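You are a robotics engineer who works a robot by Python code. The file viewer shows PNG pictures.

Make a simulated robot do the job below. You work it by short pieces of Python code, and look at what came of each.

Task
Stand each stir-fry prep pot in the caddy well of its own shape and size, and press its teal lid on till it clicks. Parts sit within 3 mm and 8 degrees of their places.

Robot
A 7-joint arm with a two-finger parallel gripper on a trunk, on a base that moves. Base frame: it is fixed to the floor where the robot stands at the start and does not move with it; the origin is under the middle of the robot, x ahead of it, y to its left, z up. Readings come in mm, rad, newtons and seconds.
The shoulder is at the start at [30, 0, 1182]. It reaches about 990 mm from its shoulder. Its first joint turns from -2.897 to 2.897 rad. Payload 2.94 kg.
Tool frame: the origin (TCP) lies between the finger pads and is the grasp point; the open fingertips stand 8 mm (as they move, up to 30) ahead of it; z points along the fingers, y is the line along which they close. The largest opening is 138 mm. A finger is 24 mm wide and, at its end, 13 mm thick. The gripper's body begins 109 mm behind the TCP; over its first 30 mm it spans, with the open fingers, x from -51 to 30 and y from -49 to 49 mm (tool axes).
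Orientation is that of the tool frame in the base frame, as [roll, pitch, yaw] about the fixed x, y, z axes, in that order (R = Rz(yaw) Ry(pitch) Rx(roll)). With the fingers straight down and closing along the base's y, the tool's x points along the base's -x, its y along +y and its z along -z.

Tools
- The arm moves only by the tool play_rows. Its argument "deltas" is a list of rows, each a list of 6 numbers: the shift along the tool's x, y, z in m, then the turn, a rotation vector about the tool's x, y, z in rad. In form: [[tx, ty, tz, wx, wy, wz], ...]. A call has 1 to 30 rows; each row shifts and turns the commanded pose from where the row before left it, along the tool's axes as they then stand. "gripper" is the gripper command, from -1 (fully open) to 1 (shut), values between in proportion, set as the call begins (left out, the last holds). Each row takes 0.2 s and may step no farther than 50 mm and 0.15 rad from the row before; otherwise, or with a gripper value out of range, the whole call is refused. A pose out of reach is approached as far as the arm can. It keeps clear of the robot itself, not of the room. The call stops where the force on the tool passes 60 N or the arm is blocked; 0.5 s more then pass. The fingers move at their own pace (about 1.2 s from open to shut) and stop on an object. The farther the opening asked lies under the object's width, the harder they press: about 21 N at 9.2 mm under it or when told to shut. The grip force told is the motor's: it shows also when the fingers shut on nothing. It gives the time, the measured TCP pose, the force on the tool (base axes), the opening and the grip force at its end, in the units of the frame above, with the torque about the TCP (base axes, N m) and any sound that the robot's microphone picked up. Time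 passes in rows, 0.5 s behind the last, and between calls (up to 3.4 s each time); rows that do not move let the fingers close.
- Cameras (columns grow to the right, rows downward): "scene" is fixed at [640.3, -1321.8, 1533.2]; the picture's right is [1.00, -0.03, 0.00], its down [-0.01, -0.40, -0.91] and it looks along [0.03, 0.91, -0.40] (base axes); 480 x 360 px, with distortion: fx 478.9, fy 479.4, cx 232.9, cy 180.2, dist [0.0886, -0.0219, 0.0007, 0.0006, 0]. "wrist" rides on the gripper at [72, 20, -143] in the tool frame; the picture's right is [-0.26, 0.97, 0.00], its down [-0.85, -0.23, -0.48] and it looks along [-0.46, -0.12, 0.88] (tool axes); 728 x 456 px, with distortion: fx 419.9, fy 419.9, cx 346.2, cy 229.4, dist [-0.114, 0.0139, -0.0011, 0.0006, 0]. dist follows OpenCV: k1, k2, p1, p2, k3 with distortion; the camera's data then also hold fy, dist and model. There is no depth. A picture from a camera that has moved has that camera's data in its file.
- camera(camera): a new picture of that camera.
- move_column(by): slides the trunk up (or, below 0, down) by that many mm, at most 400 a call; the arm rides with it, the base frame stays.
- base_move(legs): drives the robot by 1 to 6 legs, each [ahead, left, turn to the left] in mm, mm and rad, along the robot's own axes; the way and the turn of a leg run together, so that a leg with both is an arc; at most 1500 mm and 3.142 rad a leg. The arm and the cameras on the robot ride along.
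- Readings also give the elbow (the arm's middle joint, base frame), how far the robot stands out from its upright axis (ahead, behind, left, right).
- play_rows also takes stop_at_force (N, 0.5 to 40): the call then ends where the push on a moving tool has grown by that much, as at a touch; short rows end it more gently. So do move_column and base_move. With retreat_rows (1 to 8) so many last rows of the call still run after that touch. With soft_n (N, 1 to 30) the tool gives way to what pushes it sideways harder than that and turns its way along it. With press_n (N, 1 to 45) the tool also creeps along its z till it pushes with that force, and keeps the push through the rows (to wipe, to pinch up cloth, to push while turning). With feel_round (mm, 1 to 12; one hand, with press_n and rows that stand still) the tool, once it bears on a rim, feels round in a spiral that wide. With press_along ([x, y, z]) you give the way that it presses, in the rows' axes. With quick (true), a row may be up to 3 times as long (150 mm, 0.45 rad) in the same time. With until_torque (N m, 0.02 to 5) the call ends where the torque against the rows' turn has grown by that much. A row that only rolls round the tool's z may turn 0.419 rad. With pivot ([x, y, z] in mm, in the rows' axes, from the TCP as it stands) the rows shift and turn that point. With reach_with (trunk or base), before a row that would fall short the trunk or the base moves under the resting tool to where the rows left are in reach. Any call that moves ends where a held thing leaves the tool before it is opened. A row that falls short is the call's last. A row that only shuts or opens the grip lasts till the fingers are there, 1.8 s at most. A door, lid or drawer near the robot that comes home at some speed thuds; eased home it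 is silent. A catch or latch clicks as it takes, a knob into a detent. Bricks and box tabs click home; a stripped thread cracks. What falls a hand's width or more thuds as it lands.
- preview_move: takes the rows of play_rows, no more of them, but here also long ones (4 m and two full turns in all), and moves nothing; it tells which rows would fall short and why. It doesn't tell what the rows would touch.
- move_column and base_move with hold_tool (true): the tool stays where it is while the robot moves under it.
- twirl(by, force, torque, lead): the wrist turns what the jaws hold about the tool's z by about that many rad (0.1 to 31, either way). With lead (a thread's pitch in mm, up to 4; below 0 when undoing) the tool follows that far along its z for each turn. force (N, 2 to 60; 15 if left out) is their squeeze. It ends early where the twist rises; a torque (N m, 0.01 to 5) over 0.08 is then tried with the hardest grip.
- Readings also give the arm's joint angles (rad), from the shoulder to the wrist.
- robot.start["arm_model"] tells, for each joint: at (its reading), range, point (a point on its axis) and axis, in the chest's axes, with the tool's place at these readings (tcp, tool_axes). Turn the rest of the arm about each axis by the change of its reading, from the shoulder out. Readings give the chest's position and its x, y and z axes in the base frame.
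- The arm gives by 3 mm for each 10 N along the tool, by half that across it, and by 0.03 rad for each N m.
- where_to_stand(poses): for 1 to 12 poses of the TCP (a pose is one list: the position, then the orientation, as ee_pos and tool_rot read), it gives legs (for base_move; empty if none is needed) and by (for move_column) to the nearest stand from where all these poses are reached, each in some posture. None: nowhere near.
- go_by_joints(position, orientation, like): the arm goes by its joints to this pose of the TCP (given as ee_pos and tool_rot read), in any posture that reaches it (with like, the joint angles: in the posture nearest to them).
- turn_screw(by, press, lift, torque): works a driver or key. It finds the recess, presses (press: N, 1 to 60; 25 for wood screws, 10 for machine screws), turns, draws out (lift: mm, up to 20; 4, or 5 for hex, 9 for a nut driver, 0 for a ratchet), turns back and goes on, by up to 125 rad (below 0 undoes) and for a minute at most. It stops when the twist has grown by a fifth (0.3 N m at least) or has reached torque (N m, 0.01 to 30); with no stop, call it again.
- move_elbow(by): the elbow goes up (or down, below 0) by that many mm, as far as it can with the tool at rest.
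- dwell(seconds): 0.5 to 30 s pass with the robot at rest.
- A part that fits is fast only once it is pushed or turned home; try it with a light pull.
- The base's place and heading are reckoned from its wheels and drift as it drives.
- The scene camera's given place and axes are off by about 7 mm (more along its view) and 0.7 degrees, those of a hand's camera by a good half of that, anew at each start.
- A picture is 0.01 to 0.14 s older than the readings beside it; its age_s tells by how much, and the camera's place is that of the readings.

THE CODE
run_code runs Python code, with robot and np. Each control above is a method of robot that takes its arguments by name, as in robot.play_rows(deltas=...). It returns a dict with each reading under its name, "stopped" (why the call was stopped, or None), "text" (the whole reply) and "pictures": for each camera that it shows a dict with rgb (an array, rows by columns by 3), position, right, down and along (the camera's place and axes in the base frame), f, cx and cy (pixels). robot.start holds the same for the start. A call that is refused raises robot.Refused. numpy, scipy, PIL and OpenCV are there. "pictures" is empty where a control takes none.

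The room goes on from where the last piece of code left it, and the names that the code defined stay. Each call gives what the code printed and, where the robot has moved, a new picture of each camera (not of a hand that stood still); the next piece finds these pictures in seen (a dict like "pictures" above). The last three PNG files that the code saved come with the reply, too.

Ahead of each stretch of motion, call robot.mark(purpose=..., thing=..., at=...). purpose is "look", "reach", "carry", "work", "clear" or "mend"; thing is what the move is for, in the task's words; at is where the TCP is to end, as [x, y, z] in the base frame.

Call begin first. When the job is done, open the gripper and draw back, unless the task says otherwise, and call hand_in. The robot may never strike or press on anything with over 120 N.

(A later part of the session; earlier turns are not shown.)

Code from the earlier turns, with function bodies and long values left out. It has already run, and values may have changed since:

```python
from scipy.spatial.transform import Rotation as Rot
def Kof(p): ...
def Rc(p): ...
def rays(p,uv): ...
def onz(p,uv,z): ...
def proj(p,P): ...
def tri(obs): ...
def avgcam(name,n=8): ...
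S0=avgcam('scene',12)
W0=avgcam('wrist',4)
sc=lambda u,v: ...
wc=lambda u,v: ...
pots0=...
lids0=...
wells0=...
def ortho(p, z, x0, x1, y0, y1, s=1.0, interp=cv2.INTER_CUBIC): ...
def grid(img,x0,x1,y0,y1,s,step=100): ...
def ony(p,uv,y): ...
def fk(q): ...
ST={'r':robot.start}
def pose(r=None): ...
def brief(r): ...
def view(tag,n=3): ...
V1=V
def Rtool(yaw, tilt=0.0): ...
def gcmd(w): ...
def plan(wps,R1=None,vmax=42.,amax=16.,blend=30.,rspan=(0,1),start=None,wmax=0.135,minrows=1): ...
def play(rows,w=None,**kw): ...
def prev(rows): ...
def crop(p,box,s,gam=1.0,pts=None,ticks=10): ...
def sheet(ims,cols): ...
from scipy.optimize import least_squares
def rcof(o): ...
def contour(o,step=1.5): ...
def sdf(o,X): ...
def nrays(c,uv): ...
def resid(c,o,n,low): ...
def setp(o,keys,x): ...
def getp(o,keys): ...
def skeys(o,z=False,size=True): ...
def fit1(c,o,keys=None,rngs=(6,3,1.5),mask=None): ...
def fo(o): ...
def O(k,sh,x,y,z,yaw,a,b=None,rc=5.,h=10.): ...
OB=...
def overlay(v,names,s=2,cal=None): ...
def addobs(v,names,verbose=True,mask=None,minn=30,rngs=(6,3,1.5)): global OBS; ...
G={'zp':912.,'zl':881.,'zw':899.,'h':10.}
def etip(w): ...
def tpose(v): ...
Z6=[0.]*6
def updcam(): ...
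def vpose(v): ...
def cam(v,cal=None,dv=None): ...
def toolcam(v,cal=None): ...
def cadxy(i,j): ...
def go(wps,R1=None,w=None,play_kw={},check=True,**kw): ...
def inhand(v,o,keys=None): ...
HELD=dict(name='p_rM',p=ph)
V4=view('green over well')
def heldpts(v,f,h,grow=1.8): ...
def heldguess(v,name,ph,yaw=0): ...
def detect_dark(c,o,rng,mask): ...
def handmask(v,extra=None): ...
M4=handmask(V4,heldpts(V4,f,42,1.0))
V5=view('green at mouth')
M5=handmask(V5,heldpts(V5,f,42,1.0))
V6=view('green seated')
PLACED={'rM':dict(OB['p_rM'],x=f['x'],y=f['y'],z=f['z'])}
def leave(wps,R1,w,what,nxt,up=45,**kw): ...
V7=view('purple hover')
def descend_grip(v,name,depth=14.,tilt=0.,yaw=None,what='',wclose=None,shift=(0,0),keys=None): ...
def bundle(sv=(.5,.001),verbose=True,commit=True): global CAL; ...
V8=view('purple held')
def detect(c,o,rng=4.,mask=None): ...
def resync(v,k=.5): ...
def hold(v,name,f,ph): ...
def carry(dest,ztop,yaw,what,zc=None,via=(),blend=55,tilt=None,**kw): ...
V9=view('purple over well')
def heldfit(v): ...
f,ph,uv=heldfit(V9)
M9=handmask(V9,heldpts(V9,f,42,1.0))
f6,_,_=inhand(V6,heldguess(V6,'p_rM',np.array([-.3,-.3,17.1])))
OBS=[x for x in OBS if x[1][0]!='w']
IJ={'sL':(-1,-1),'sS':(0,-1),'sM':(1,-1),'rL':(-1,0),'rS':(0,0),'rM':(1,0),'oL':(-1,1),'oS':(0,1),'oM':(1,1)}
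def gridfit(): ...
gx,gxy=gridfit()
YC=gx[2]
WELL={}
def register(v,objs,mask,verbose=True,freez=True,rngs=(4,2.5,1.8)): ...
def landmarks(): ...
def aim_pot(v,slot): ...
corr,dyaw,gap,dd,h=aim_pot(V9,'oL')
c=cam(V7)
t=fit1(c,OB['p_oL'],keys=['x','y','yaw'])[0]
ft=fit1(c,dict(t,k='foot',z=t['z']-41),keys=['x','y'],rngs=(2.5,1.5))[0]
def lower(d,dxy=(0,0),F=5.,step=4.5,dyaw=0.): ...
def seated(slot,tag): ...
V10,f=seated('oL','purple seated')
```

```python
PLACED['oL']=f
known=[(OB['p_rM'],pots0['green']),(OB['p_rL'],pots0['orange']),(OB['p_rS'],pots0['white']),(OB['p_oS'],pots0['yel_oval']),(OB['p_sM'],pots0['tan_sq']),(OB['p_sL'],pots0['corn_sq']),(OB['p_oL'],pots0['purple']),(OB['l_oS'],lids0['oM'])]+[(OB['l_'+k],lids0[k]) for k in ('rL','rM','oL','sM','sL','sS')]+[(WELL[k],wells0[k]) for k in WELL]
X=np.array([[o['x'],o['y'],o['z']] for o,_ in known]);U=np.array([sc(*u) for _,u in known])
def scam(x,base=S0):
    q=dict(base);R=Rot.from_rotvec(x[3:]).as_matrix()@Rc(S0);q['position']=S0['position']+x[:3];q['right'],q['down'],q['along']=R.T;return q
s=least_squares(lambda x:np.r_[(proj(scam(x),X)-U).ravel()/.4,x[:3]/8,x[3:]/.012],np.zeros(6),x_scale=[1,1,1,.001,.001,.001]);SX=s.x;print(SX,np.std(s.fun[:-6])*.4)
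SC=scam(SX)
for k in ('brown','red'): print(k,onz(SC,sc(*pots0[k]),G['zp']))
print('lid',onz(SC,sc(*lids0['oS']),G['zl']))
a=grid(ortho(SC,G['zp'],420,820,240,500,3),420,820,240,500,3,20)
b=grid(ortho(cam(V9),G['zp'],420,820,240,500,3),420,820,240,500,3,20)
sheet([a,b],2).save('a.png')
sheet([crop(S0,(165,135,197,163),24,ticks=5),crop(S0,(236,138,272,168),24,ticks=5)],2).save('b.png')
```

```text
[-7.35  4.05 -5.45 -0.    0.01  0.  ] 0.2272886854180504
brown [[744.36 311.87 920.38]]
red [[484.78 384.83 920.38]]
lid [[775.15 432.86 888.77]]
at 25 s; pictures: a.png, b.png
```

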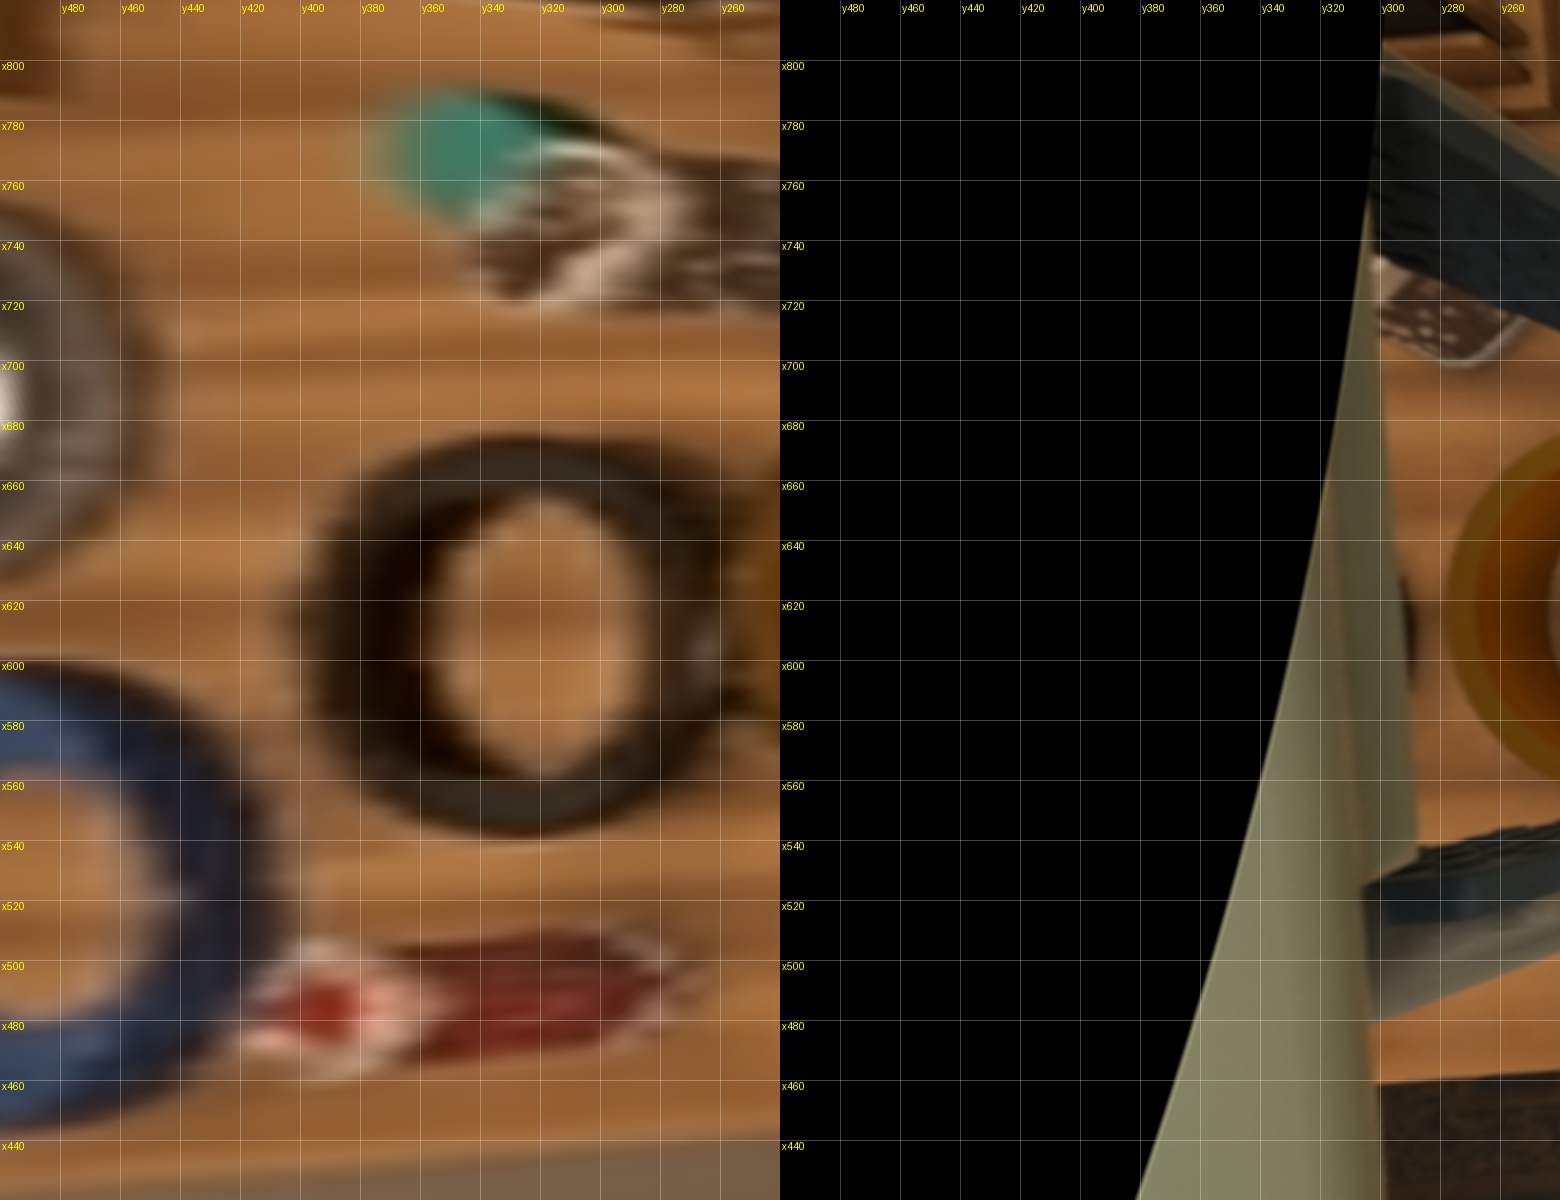

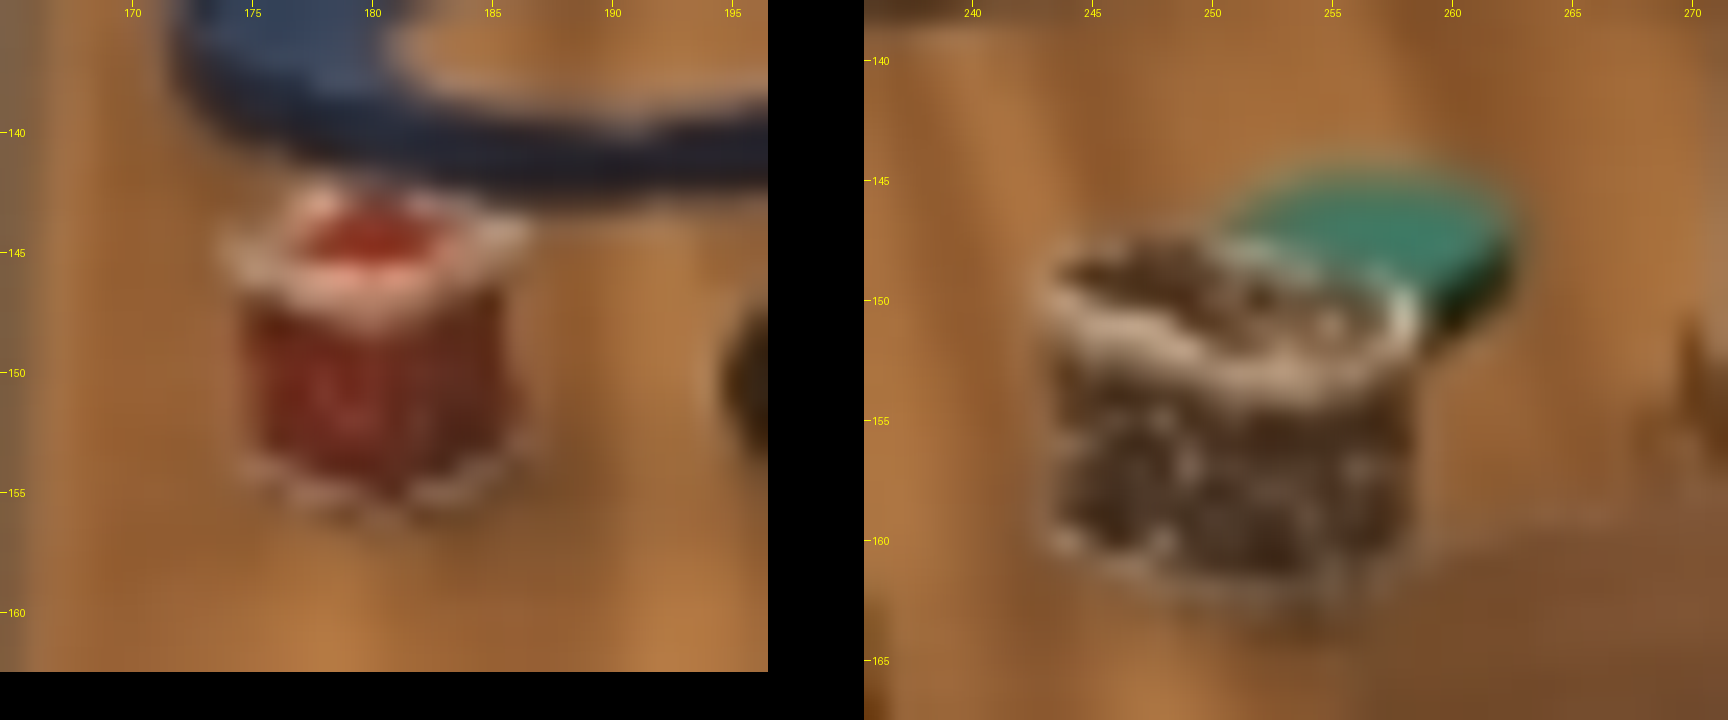

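```python
OB['p_oM']=O('pot','o',744.4,311.9,G['zp'],130,31,19.2)
OB['p_sS']=O('pot','s',484.8,384.8,G['zp'],50,17.4)
OB['l_oM']=O('lid','o',775,433,G['zl'],60,34,22)
o=OB['p_oM'];resync(V10)
leave([(o['x'],o['y'],992),(o['x'],o['y'],972)],Rtool(o['yaw']),64,'large oval prep pot (purple)','medium oval prep pot (brown)',blend=30)
V11=view('brown hover');M=handmask(V11)
for k in ('p_oM','l_oM'):
    best=min([fit1(cam(V11),dict(OB[k],yaw=OB[k]['yaw']+d),keys=['x','y','yaw'],mask=M,rngs=(10,6,3))[0] for d in (0,-.4,.4)],key=lambda o:o['rms'])
    OB[k]=fit1(cam(V11),best,mask=M,rngs=(3,1.5))[0];print(k,fo(OB[k]))
overlay(V11,['p_oM','l_oM','p_sS']).save('a.png')
```

```text
opened 63.6 [613.6, 86.1, 944.9] [-0.6, 0.1, -1.0] []
t 27.8 pos [746.2, 311.0, 971.5] rot [3.141, -0.004, -0.872] F [-0.1, -0.4, 0.6] M [0.0, -0.02, -0.02] open 63.6 ff 0.1 q [-0.532, 0.705, 0.314, 1.576, -0.262, 0.902, -1.335] STOP None
   >> joints allow a turn about the tool's z of: [5.236, -2.094]
   err [ 1.8 -0.9 -0.5] [-3.44 -2.12  0.66] 10 rows
p_oM x 744.29 y 313.53 z 920.38 yaw 134.0 a 30.94 b 19.24 n 110 rms 0.39
l_oM x 775.00 y 433.00 z 888.77 yaw 60.0 a 34.00 b 22.00 n 0 rms 9.00
at 28 s; pictures: scene, wrist, a.png
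```

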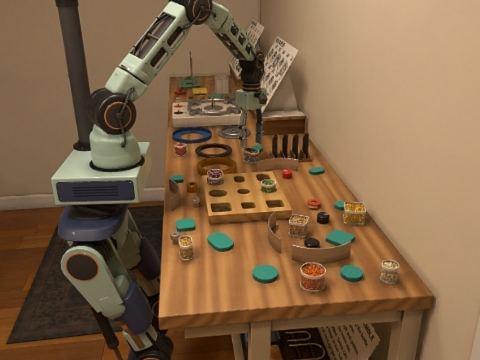

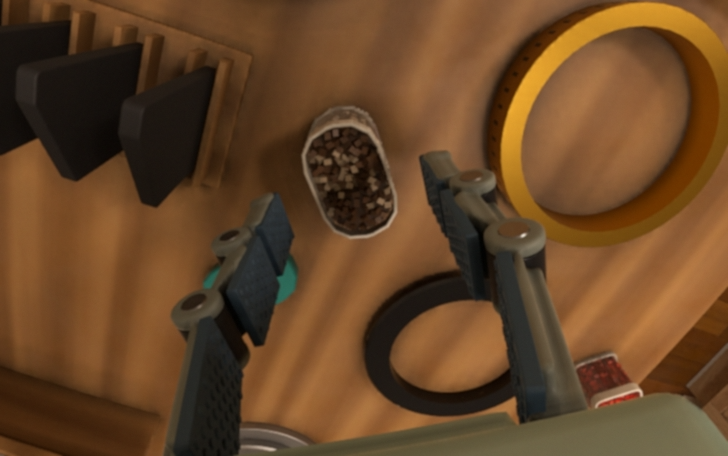

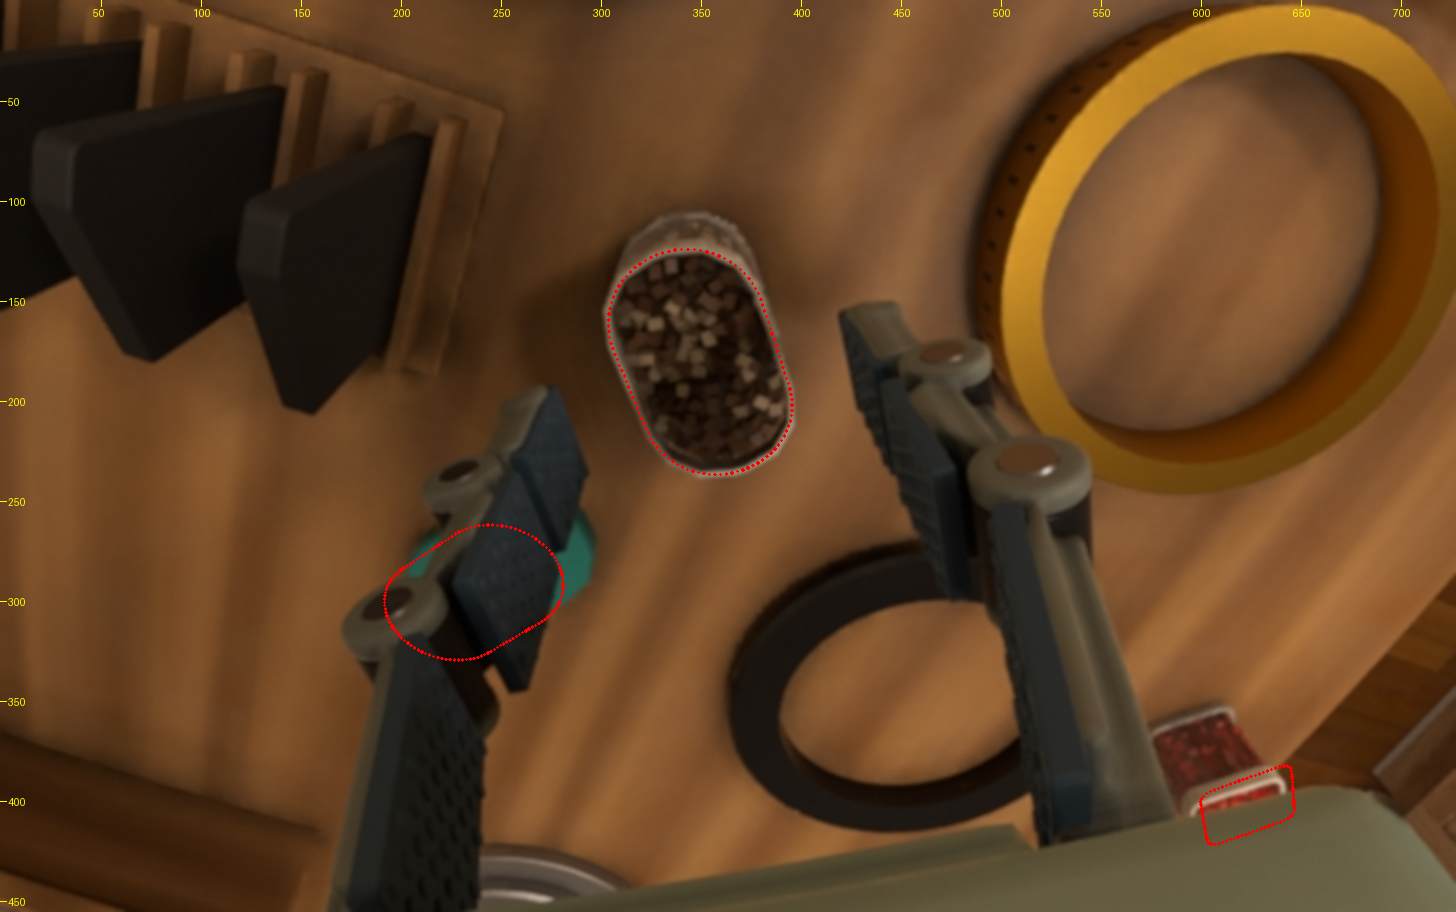

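```python
def descend_grip(v,name,depth=14.,tilt=0.,yaw=None,what='',wclose=None,shift=(0,0),keys=None):
    c=cam(v);o,uv=fit1(c,OB[name],keys=keys or skeys(OB[name],size=False),mask=handmask(v));print(name,fo(o))
    assert o['rms']<.7 and o['n']>30
    if yaw is None:
        h=-c['tR'][:,0];cur=np.arctan2(h[1],h[0]);per={'r':0,'s':np.pi/2,'o':np.pi}[o['sh']]
        yaw=cur if per==0 else o['yaw']+per*np.round((cur-o['yaw'])/per)
    width=2*o['b']+(1.3 if o['k']=='pot' else 0)
    R=Rtool(yaw,tilt)
    e=etip(width);low=e*np.cos(tilt)+12*np.sin(abs(tilt))
    z=o['z']-depth+low
    back=(e-5)*np.sin(tilt)-(12*np.cos(tilt)*min(1,abs(tilt)/.6)*np.sign(tilt)*.5)
    tgt=np.array([o['x']-back*np.cos(yaw)+shift[0],o['y']-back*np.sin(yaw)+shift[1],z])
    resync(v,.7)
    robot.mark(purpose='reach',thing=what,at=tgt.tolist())
    r=go([tgt],R,vmax=20,amax=10,rspan=(0,.6))
    if r is None or r['stopped']: return None
    play([Z6],w=wclose or width-12)
    ST['yaw']=yaw;ST['tilt']=tilt;OB[name]=o
    return o
def pick_pot(v,name,what,**kw):
    o=descend_grip(v,name,what=what,**kw)
    v2=view(name+' held');f,ph,uv=inhand(v2,o);print('held',fo(f),ph)
    assert abs(ST['r']['opening']-2*o['b']-1.3)<2 and ST['r']['finger_force']>12 and f['rms']<.8
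    hold(v2,name,f,ph);return v2
what='medium oval prep pot (brown)'
V12=pick_pot(V11,'p_oM',what)
W=WELL['oM'];carry((W['x'],W['y']),G['zw']+42+14,W['yaw']-HELD['dyaw'],what+' to its caddy well',zc=1012)
V13=view('brown over well');corr,dyaw,gap,dd,h=aim_pot(V13,'oM')
```

```text
p_oM x 744.29 y 313.53 z 920.38 yaw 134.0 a 30.94 b 19.24 n 110 rms 0.39
t 28.8 pos [744.8, 314.5, 936.8] rot [-3.14, -0.004, -0.803] F [0.2, -0.4, -0.9] M [0.02, 0.0, -0.03] open 63.6 ff 0.1 q [-0.536, 0.768, 0.314, 1.581, -0.297, 0.841, -1.374] STOP None
   >> joints allow a turn about the tool's z of: [5.236, -2.094]
   err [0.51 0.97 0.57] [-1.77 -3.92 -0.72] 4 rows
t 29.6 pos [744.8, 314.4, 937.0] rot [-3.14, -0.004, -0.803] F [0.0, -0.2, 0.1] M [-0.01, 0.04, 0.0] open 39.6 ff 20.7 q [-0.536, 0.766, 0.314, 1.581, -0.297, 0.841, -1.374] STOP None
   >> mean force: [-0.17, -0.17, -0.11]
   >> joints allow a turn about the tool's z of: [5.236, -2.094]
held x 743.02 y 314.84 z 920.53 yaw 134.0 a 30.94 b 19.24 n 85 rms 0.62 [-0.21 -0.   17.01]
t 32.1 pos [770.8, 97.9, 978.9] rot [3.135, 0.001, -1.476] F [-0.6, -0.4, -1.0] M [0.01, -0.04, 0.02] open 39.6 ff 20.8 q [-0.229, 0.478, 0.154, 1.927, -0.098, 0.749, -1.23] STOP None
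   >> joints allow a turn about the tool's z of: [5.236, -2.618]
   err [ 1.32 -0.81 -1.22] [0.38 6.66 3.03] 10 rows
reg [ 0.69 -0.14  0.95] -0.4 {'w_oS': (96, -0.16, 0.53), 'w_oM': (45, 0.16, 0.55)}
pot x 770.68 y 98.57 z 962.33 yaw 95.6 a 30.94 b 19.24 n 99 rms 0.51 in hand [-0.23  0.03 17.01] foot-top along,left -0.02 0.32 26 dyaw deg -0.37
corr for top [-1.22  0.35] gap 13.225988878992325
at 32 s; pictures: scene, wrist, b.png
```

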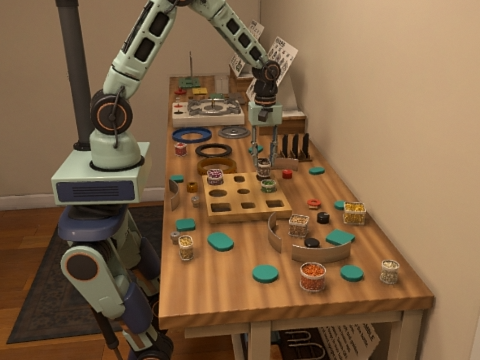

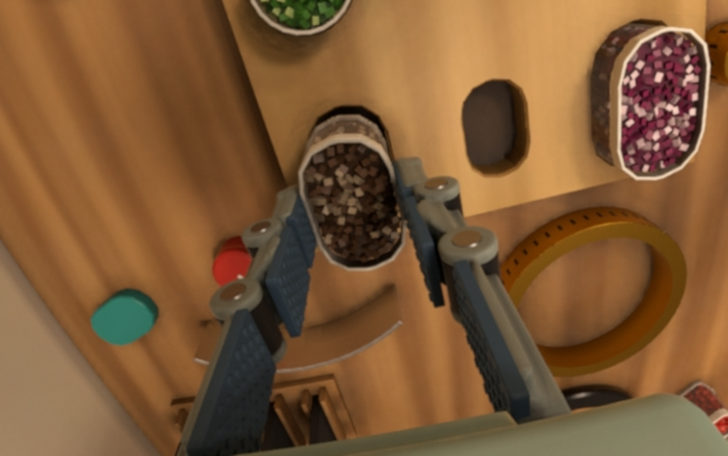

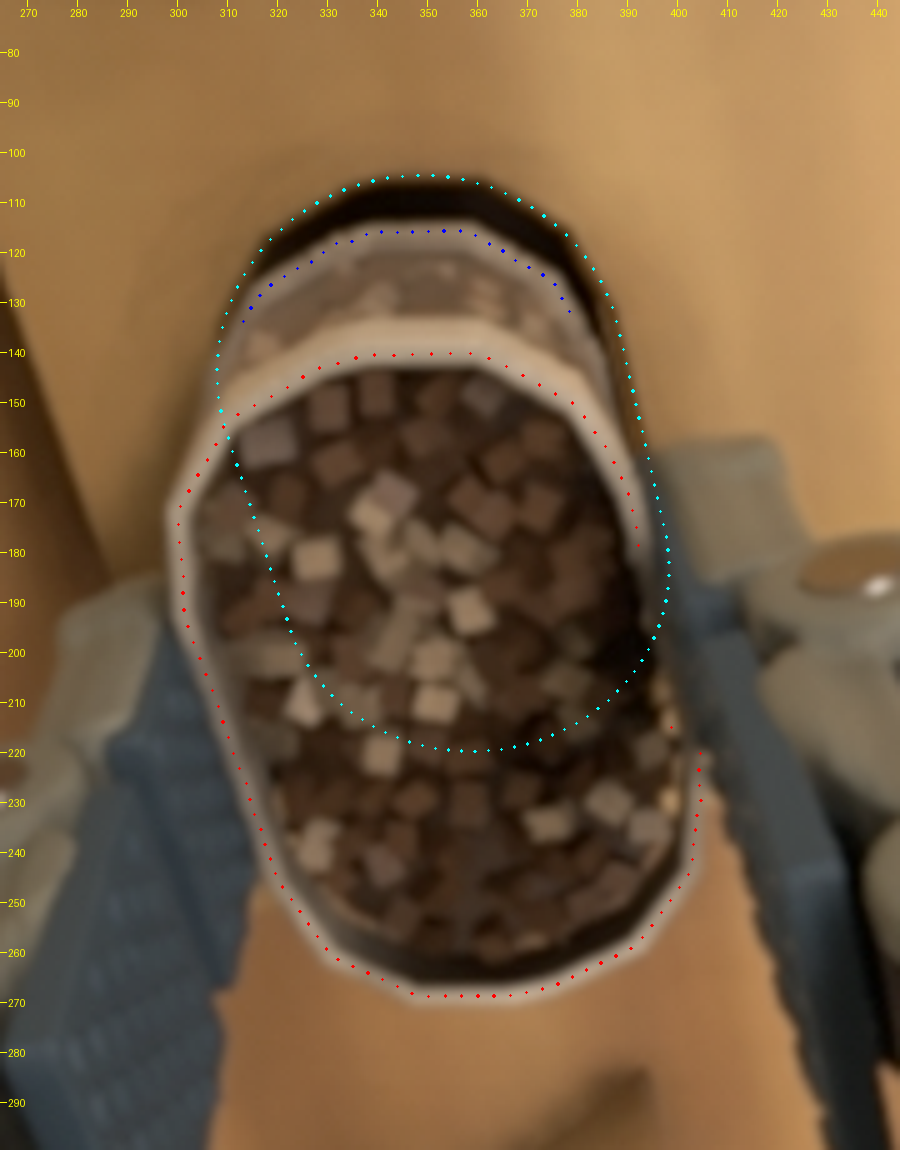

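```python
def put_pot(corr,dyaw,gap,dd,h):
    c=corr-.5*(dd-.5*h)
    r=lower(gap+18.6+5,tuple(c),dyaw=dyaw);return r
put_pot(corr,dyaw,gap,dd,h)
V14,f=seated('oM','brown seated')
for v in (V11,V12,V13):
    o,uv=fit1(cam(v),OB['p_sS'],keys=['x','y','yaw'],rngs=(8,4,2));print(fo(o))
a=grid(ortho(cam(V11),G['zp'],420,560,320,460,5),420,560,320,460,5,20)
b=grid(ortho(cam(V13),G['zp'],420,560,320,460,5),420,560,320,460,5,20)
sheet([a,b],2).save('a.png')
```

```text
t 34.5 pos [769.1, 97.4, 947.6] rot [3.133, 0.002, -1.486] F [-1.1, 0.3, 0.8] M [0.0, -0.04, -0.07] open 39.6 ff 20.8 q [-0.239, 0.539, 0.143, 1.941, -0.113, 0.674, -1.208] STOP stopped in row 9: the force on the tool changed by as much as was asked; the commanded pose now lies on the row's line, as far along as the tool got
   >> joints allow a turn about the tool's z of: [5.236, -2.618]
   >> stopped in row 9: the force on the tool changed by as much as was asked; the commanded pose now lies on the row's line, as far along as the tool got
   went down 31.3
reg [ 1.51 -0.35 -0.12] 0.0 {'w_oS': (96, 0.05, 0.56)}
seated x 770.43 y 98.36 z 930.74 yaw 95.1 a 30.94 b 19.24 n 98 rms 0.48 in hand [-0.21  0.03 16.97] off well 0.97 -0.56
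x 482.92 y 391.96 z 920.38 yaw 46.7 a 17.40 b 17.40 n 32 rms 0.22
x 484.80 y 384.80 z 920.38 yaw 50.0 a 17.40 b 17.40 n 0 rms 9.00
x 484.80 y 384.80 z 920.38 yaw 50.0 a 17.40 b 17.40 n 8 rms 9.00
at 35 s; pictures: scene, wrist, a.png
```

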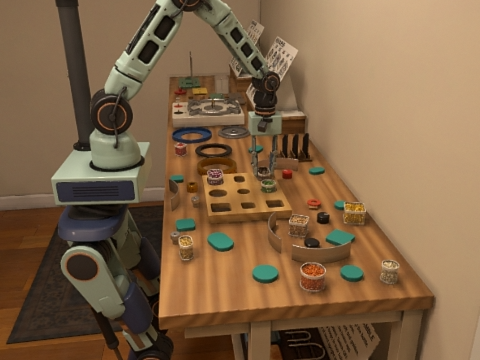

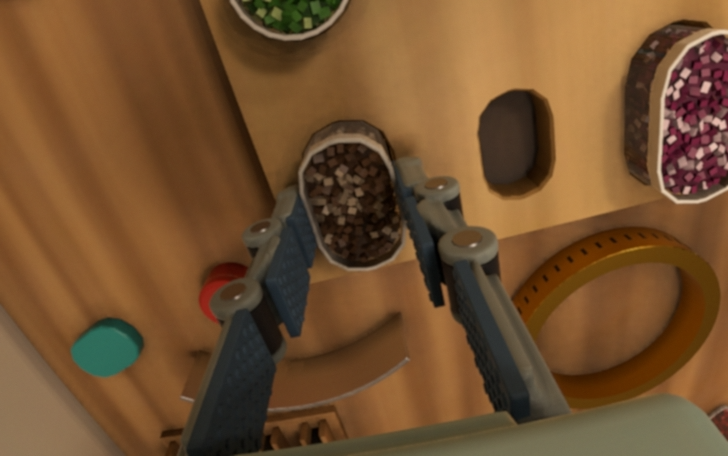

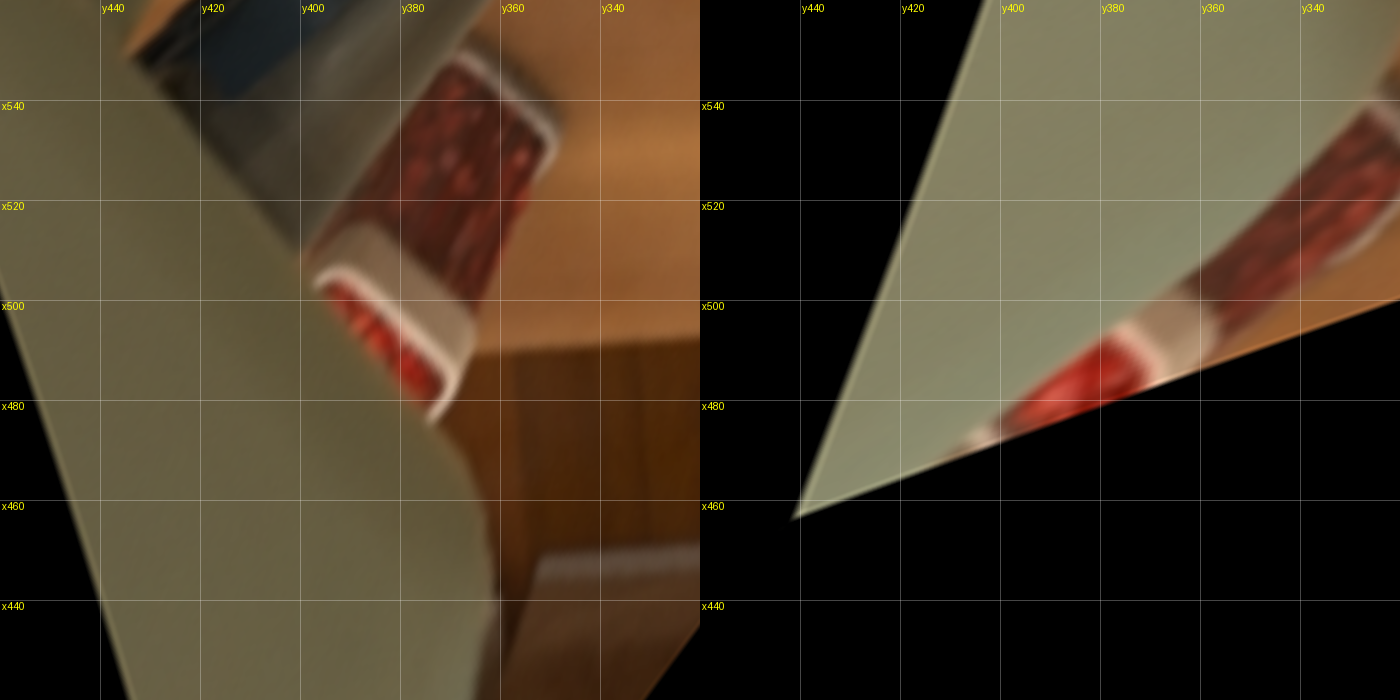

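```python
PLACED['oM']=f;resync(V14)
OB['p_sS'].update(x=483.,y=392.,yaw=np.radians(47))
def hoverfit(name,tag,extra=(),size=True):
    v=view(tag);M=handmask(v)
    o=fit1(cam(v),OB[name],keys=skeys(OB[name],size=False),mask=M,rngs=(8,4,2))[0]
    OB[name],uv=fit1(cam(v),o,keys=skeys(o,size=size),mask=M,rngs=(2.5,1.5));print(name,fo(OB[name]))
    im=overlay(v,[name,*extra]);im.save('a.png');return v
o=OB['p_sS']
leave([(o['x'],o['y'],992),(o['x'],o['y'],972)],Rtool(o['yaw']),60,'medium oval prep pot (brown)','small square prep pot (red)',blend=35)
V15=hoverfit('p_sS','red hover',['l_oM'])
```

```text
opened 59.7 [769.1, 97.4, 947.6] [-1.2, -0.4, -1.3] []
t 38.4 pos [483.4, 391.5, 971.8] rot [3.139, 0.005, -2.323] F [0.1, 0.4, -0.1] M [0.0, -0.01, -0.04] open 59.7 ff 0.0 q [-1.173, 0.52, 0.124, 1.874, -0.089, 0.747, 0.525] STOP None
   >> joints allow a turn about the tool's z of: [2.967, -4.363]
   err [ 0.4 -0.5 -0.2] [ 5.42 -1.52 -1.71] 13 rows
p_sS x 483.43 y 392.80 z 920.38 yaw 47.1 a 17.26 b 17.26 n 84 rms 0.20
at 38 s; pictures: scene, wrist, a.png
```

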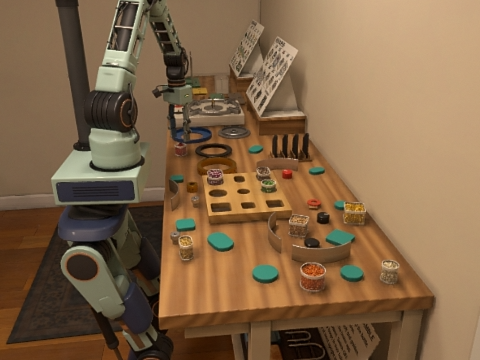

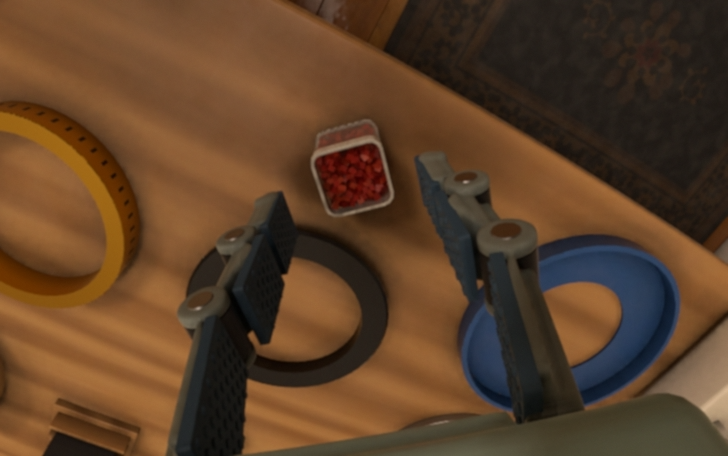

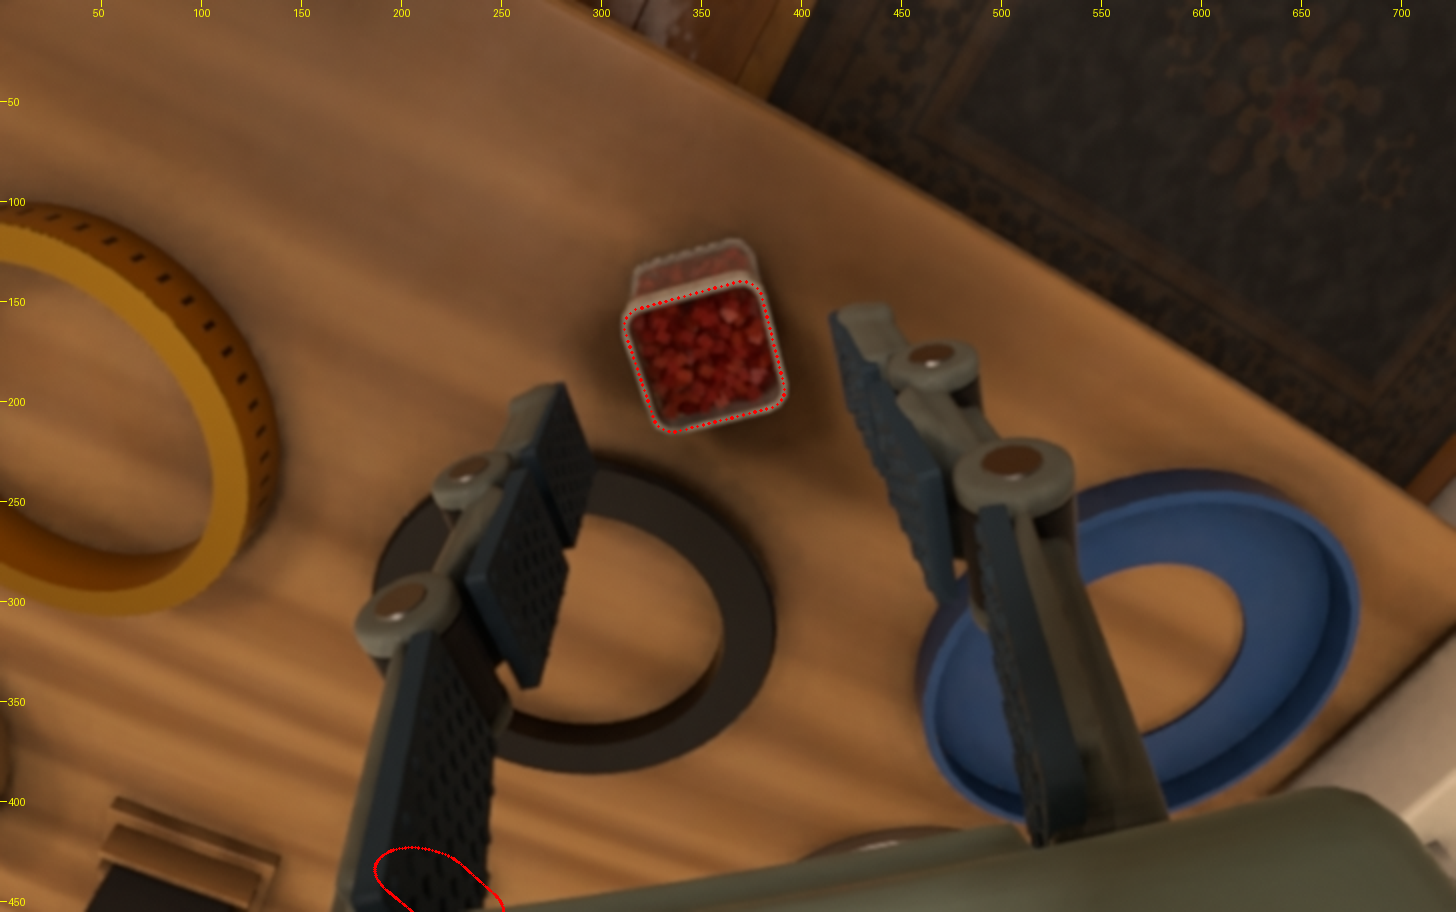

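```python
what='small square prep pot (red)'
V16=pick_pot(V15,'p_sS',what)
W=WELL['sS'];carry((W['x'],W['y']),G['zw']+42+14,W['yaw']-HELD['dyaw'],what+' to its caddy well',zc=1018)
V17=view('red over well');corr,dyaw,gap,dd,h=aim_pot(V17,'sS')
```

```text
p_sS x 483.43 y 392.80 z 920.38 yaw 47.1 a 17.26 b 17.26 n 84 rms 0.20
t 39.7 pos [485.9, 392.0, 937.1] rot [-3.14, -0.004, -2.324] F [0.6, -0.4, 0.1] M [-0.01, 0.02, -0.01] open 59.7 ff 0.0 q [-1.18, 0.595, 0.115, 1.876, -0.103, 0.679, 0.534] STOP None
   >> joints allow a turn about the tool's z of: [3.142, -4.363]
   err [ 2.47 -0.8   0.77] [-4.01  1.57 -3.67] 4 rows
t 40.4 pos [485.9, 392.0, 937.0] rot [-3.14, -0.004, -2.324] F [0.1, -0.2, -0.1] M [0.0, -0.02, 0.0] open 35.9 ff 20.6 q [-1.18, 0.595, 0.115, 1.876, -0.103, 0.679, 0.534] STOP None
   >> mean force: [-0.31, -0.08, 0.14]
   >> joints allow a turn about the tool's z of: [3.142, -4.363]
held x 484.99 y 391.85 z 920.78 yaw 46.8 a 17.26 b 17.26 n 68 rms 0.27 [ 0.76 -0.21 15.99]
t 44.3 pos [712.5, -94.8, 979.3] rot [3.141, 0.003, -3.04] F [0.8, -0.4, -0.4] M [0.02, -0.02, 0.0] open 35.9 ff 20.9 q [-0.269, 0.319, -0.403, 2.229, 0.215, 0.625, -0.394] STOP None
   >> joints allow a turn about the tool's z of: [4.189, -3.84]
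   err [3.04 0.22 0.2 ] [ 0.89 -2.93  5.55] 17 rows
reg [0.04 0.55 0.57] 1.5 {'w_sL': (72, 0.66, 1.17), 'w_sS': (39, -0.35, 1.05), 'w_sM': (59, -0.45, 0.7), 'w_rL': (22, 0.23, 1.18), 'w_rS': (80, 0.12, 0.22), 'w_oS': (74, 0.15, 0.36)}
pot x 711.60 y -94.80 z 963.19 yaw 5.8 a 17.26 b 17.26 n 68 rms 0.27 in hand [ 0.9  -0.17 15.62] foot-top along,left 0.53 -0.25 23 dyaw deg -0.53
corr for top [-2.87 -0.5 ] gap 14.080335768186046
at 44 s; pictures: scene, wrist, b.png
```

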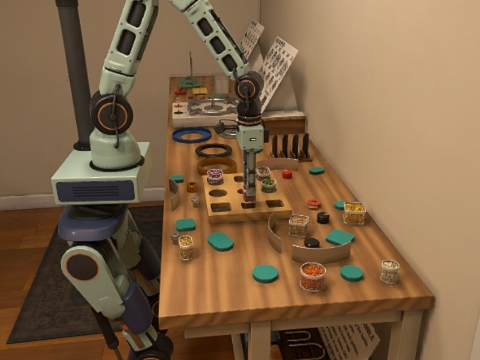

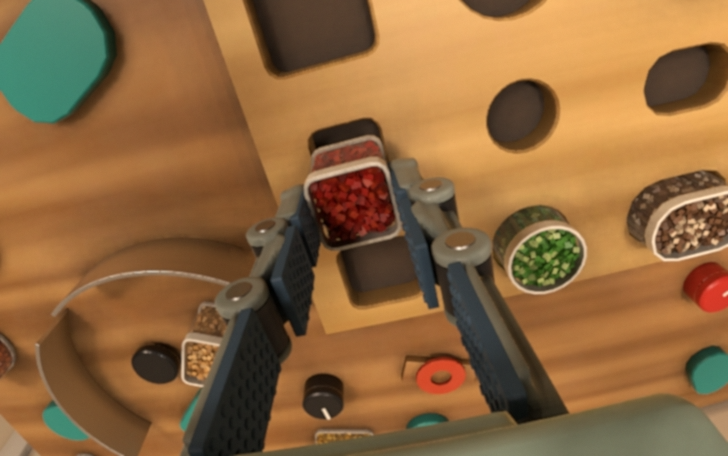

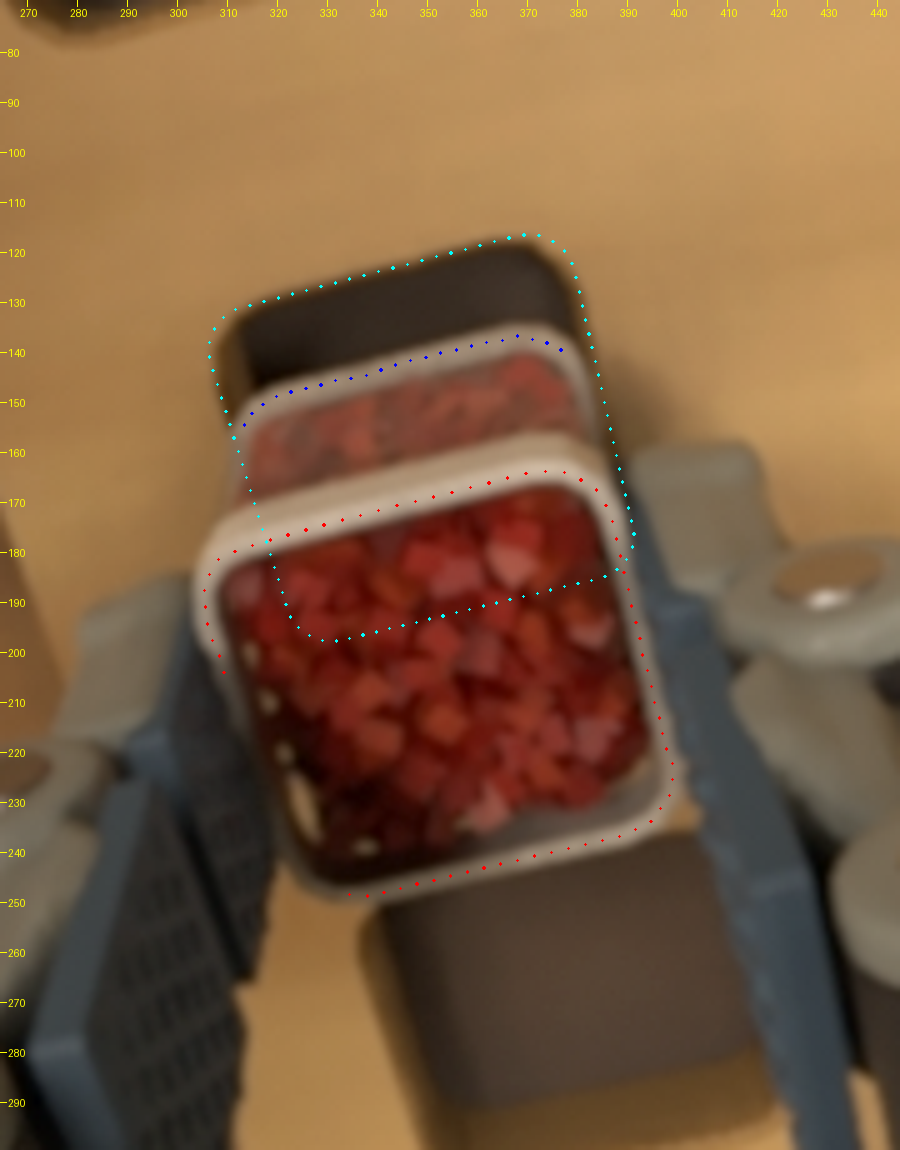

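```python
def nudge(corr,dz,dyaw=0.):
    p,R=ST['cmd'];r=go([p+[corr[0],corr[1],-dz]],Rot.from_euler('z',dyaw).as_matrix()@R,vmax=8,amax=8,check=False);ST['yaw']+=dyaw;return r
nudge(corr,gap-4,dyaw)
V18=view('red at mouth');corr,dyaw,gap,dd,h=aim_pot(V18,'sS')
if np.linalg.norm(corr)<1.8:
    put_pot(corr,dyaw,gap,dd,h);V19,f=seated('sS','red seated')
```

```text
t 44.9 pos [708.6, -95.4, 968.5] rot [3.139, 0.003, -3.05] F [-0.4, -0.4, 0.2] M [0.01, 0.02, 0.0] open 35.9 ff 21.1 q [-0.258, 0.335, -0.394, 2.246, 0.232, 0.593, -0.401] STOP None
   >> joints allow a turn about the tool's z of: [4.189, -3.84]
   err [ 2.01  0.12 -0.52] [ 2.85 -2.76  4.83] 2 rows
reg [0.16 0.46 0.4 ] 2.0 {'w_sL': (78, 0.82, 1.08), 'w_sS': (32, -0.6, 0.93), 'w_sM': (73, 0.04, 1.01), 'w_rL': (29, 0.53, 1.04), 'w_rS': (80, 0.07, 0.46), 'w_oS': (65, 0.17, 0.37)}
pot x 708.35 y -94.80 z 952.24 yaw 5.1 a 17.26 b 17.26 n 69 rms 0.23 in hand [ 0.72 -0.19 16.18] foot-top along,left 0.62 -0.27 23 dyaw deg 0.09
corr for top [ 0.37 -0.5 ] gap 3.130848608787801
t 46.8 pos [710.0, -95.7, 946.7] rot [3.141, 0.003, -3.049] F [0.2, -0.4, 1.0] M [-0.02, -0.01, 0.03] open 35.9 ff 21.0 q [-0.227, 0.389, -0.363, 2.253, 0.271, 0.534, -0.44] STOP stopped in row 6: the force on the tool changed by as much as was asked; the commanded pose now lies on the row's line, as far along as the tool got
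   >> joints allow a turn about the tool's z of: [4.189, -3.84]
   >> stopped in row 6: the force on the tool changed by as much as was asked; the commanded pose now lies on the row's line, as far along as the tool got
   went down 21.8
reg [-0.54  0.64  0.03] 2.2 {'w_sL': (77, 0.85, 1.38), 'w_sM': (69, 0.01, 1.04), 'w_rL': (28, 1.18, 0.97), 'w_rS': (80, 0.21, 0.39), 'w_oS': (41, 0.27, 0.54)}
seated x 708.68 y -95.56 z 931.43 yaw 5.3 a 17.26 b 17.26 n 67 rms 0.24 in hand [ 0.86 -0.17 15.71] off well -0.04 -0.26
at 47 s; pictures: scene, wrist, b.png
```

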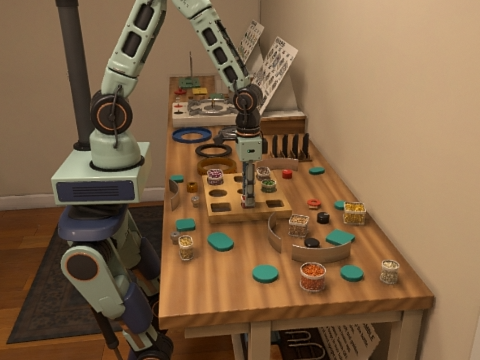

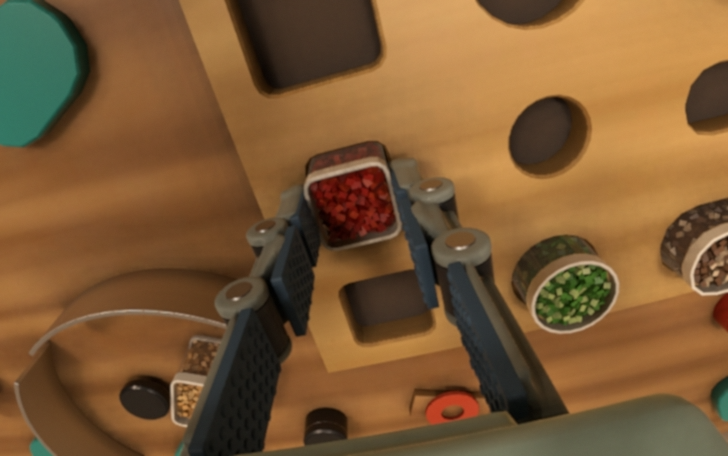

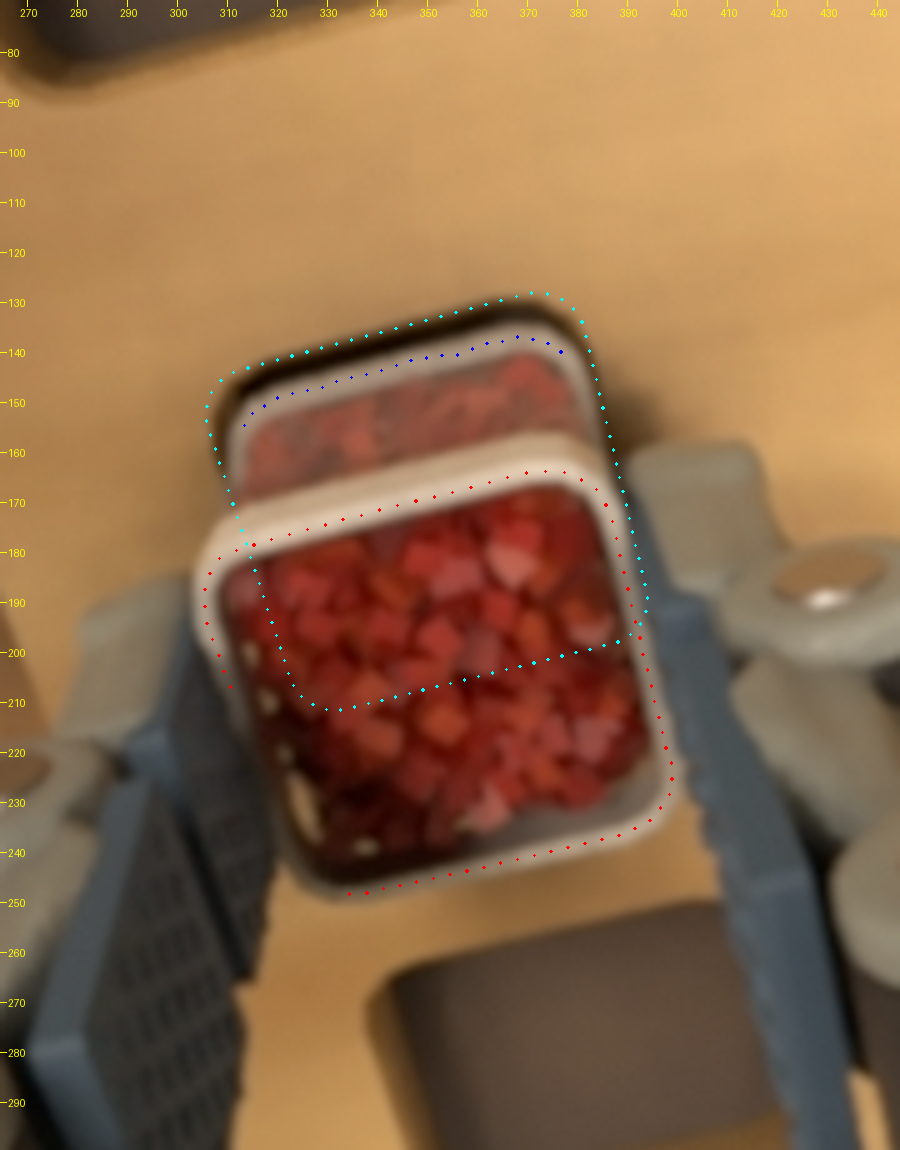

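```python
PLACED['sS']=f;resync(V19)
o=OB['p_sM']
leave([(o['x'],o['y'],992),(o['x'],o['y'],972)],Rtool(o['yaw']),64,'small square prep pot (red)','medium square prep pot (tan)',blend=35)
V20=hoverfit('p_sM','tan hover',['p_sL','l_sL','l_rM','l_rS','p_rS','p_rL'])
```

```text
opened 64.0 [709.9, -95.7, 946.7] [-0.6, -0.6, -0.5] []
t 49.7 pos [834.7, -211.4, 971.7] rot [3.139, -0.003, 2.752] F [-0.4, -0.9, 0.6] M [-0.02, -0.01, 0.0] open 64.0 ff 0.0 q [-0.042, 0.66, -0.461, 1.709, 0.372, 0.864, -0.194] STOP None
   >> joints allow a turn about the tool's z of: [3.665, -3.84]
   err [-0.61 -0.33 -0.3 ] [3.54 1.79 0.48] 8 rows
p_sM x 835.47 y -211.67 z 920.38 yaw -22.3 a 21.88 b 21.88 n 108 rms 0.14
at 50 s; pictures: scene, wrist, a.png
```

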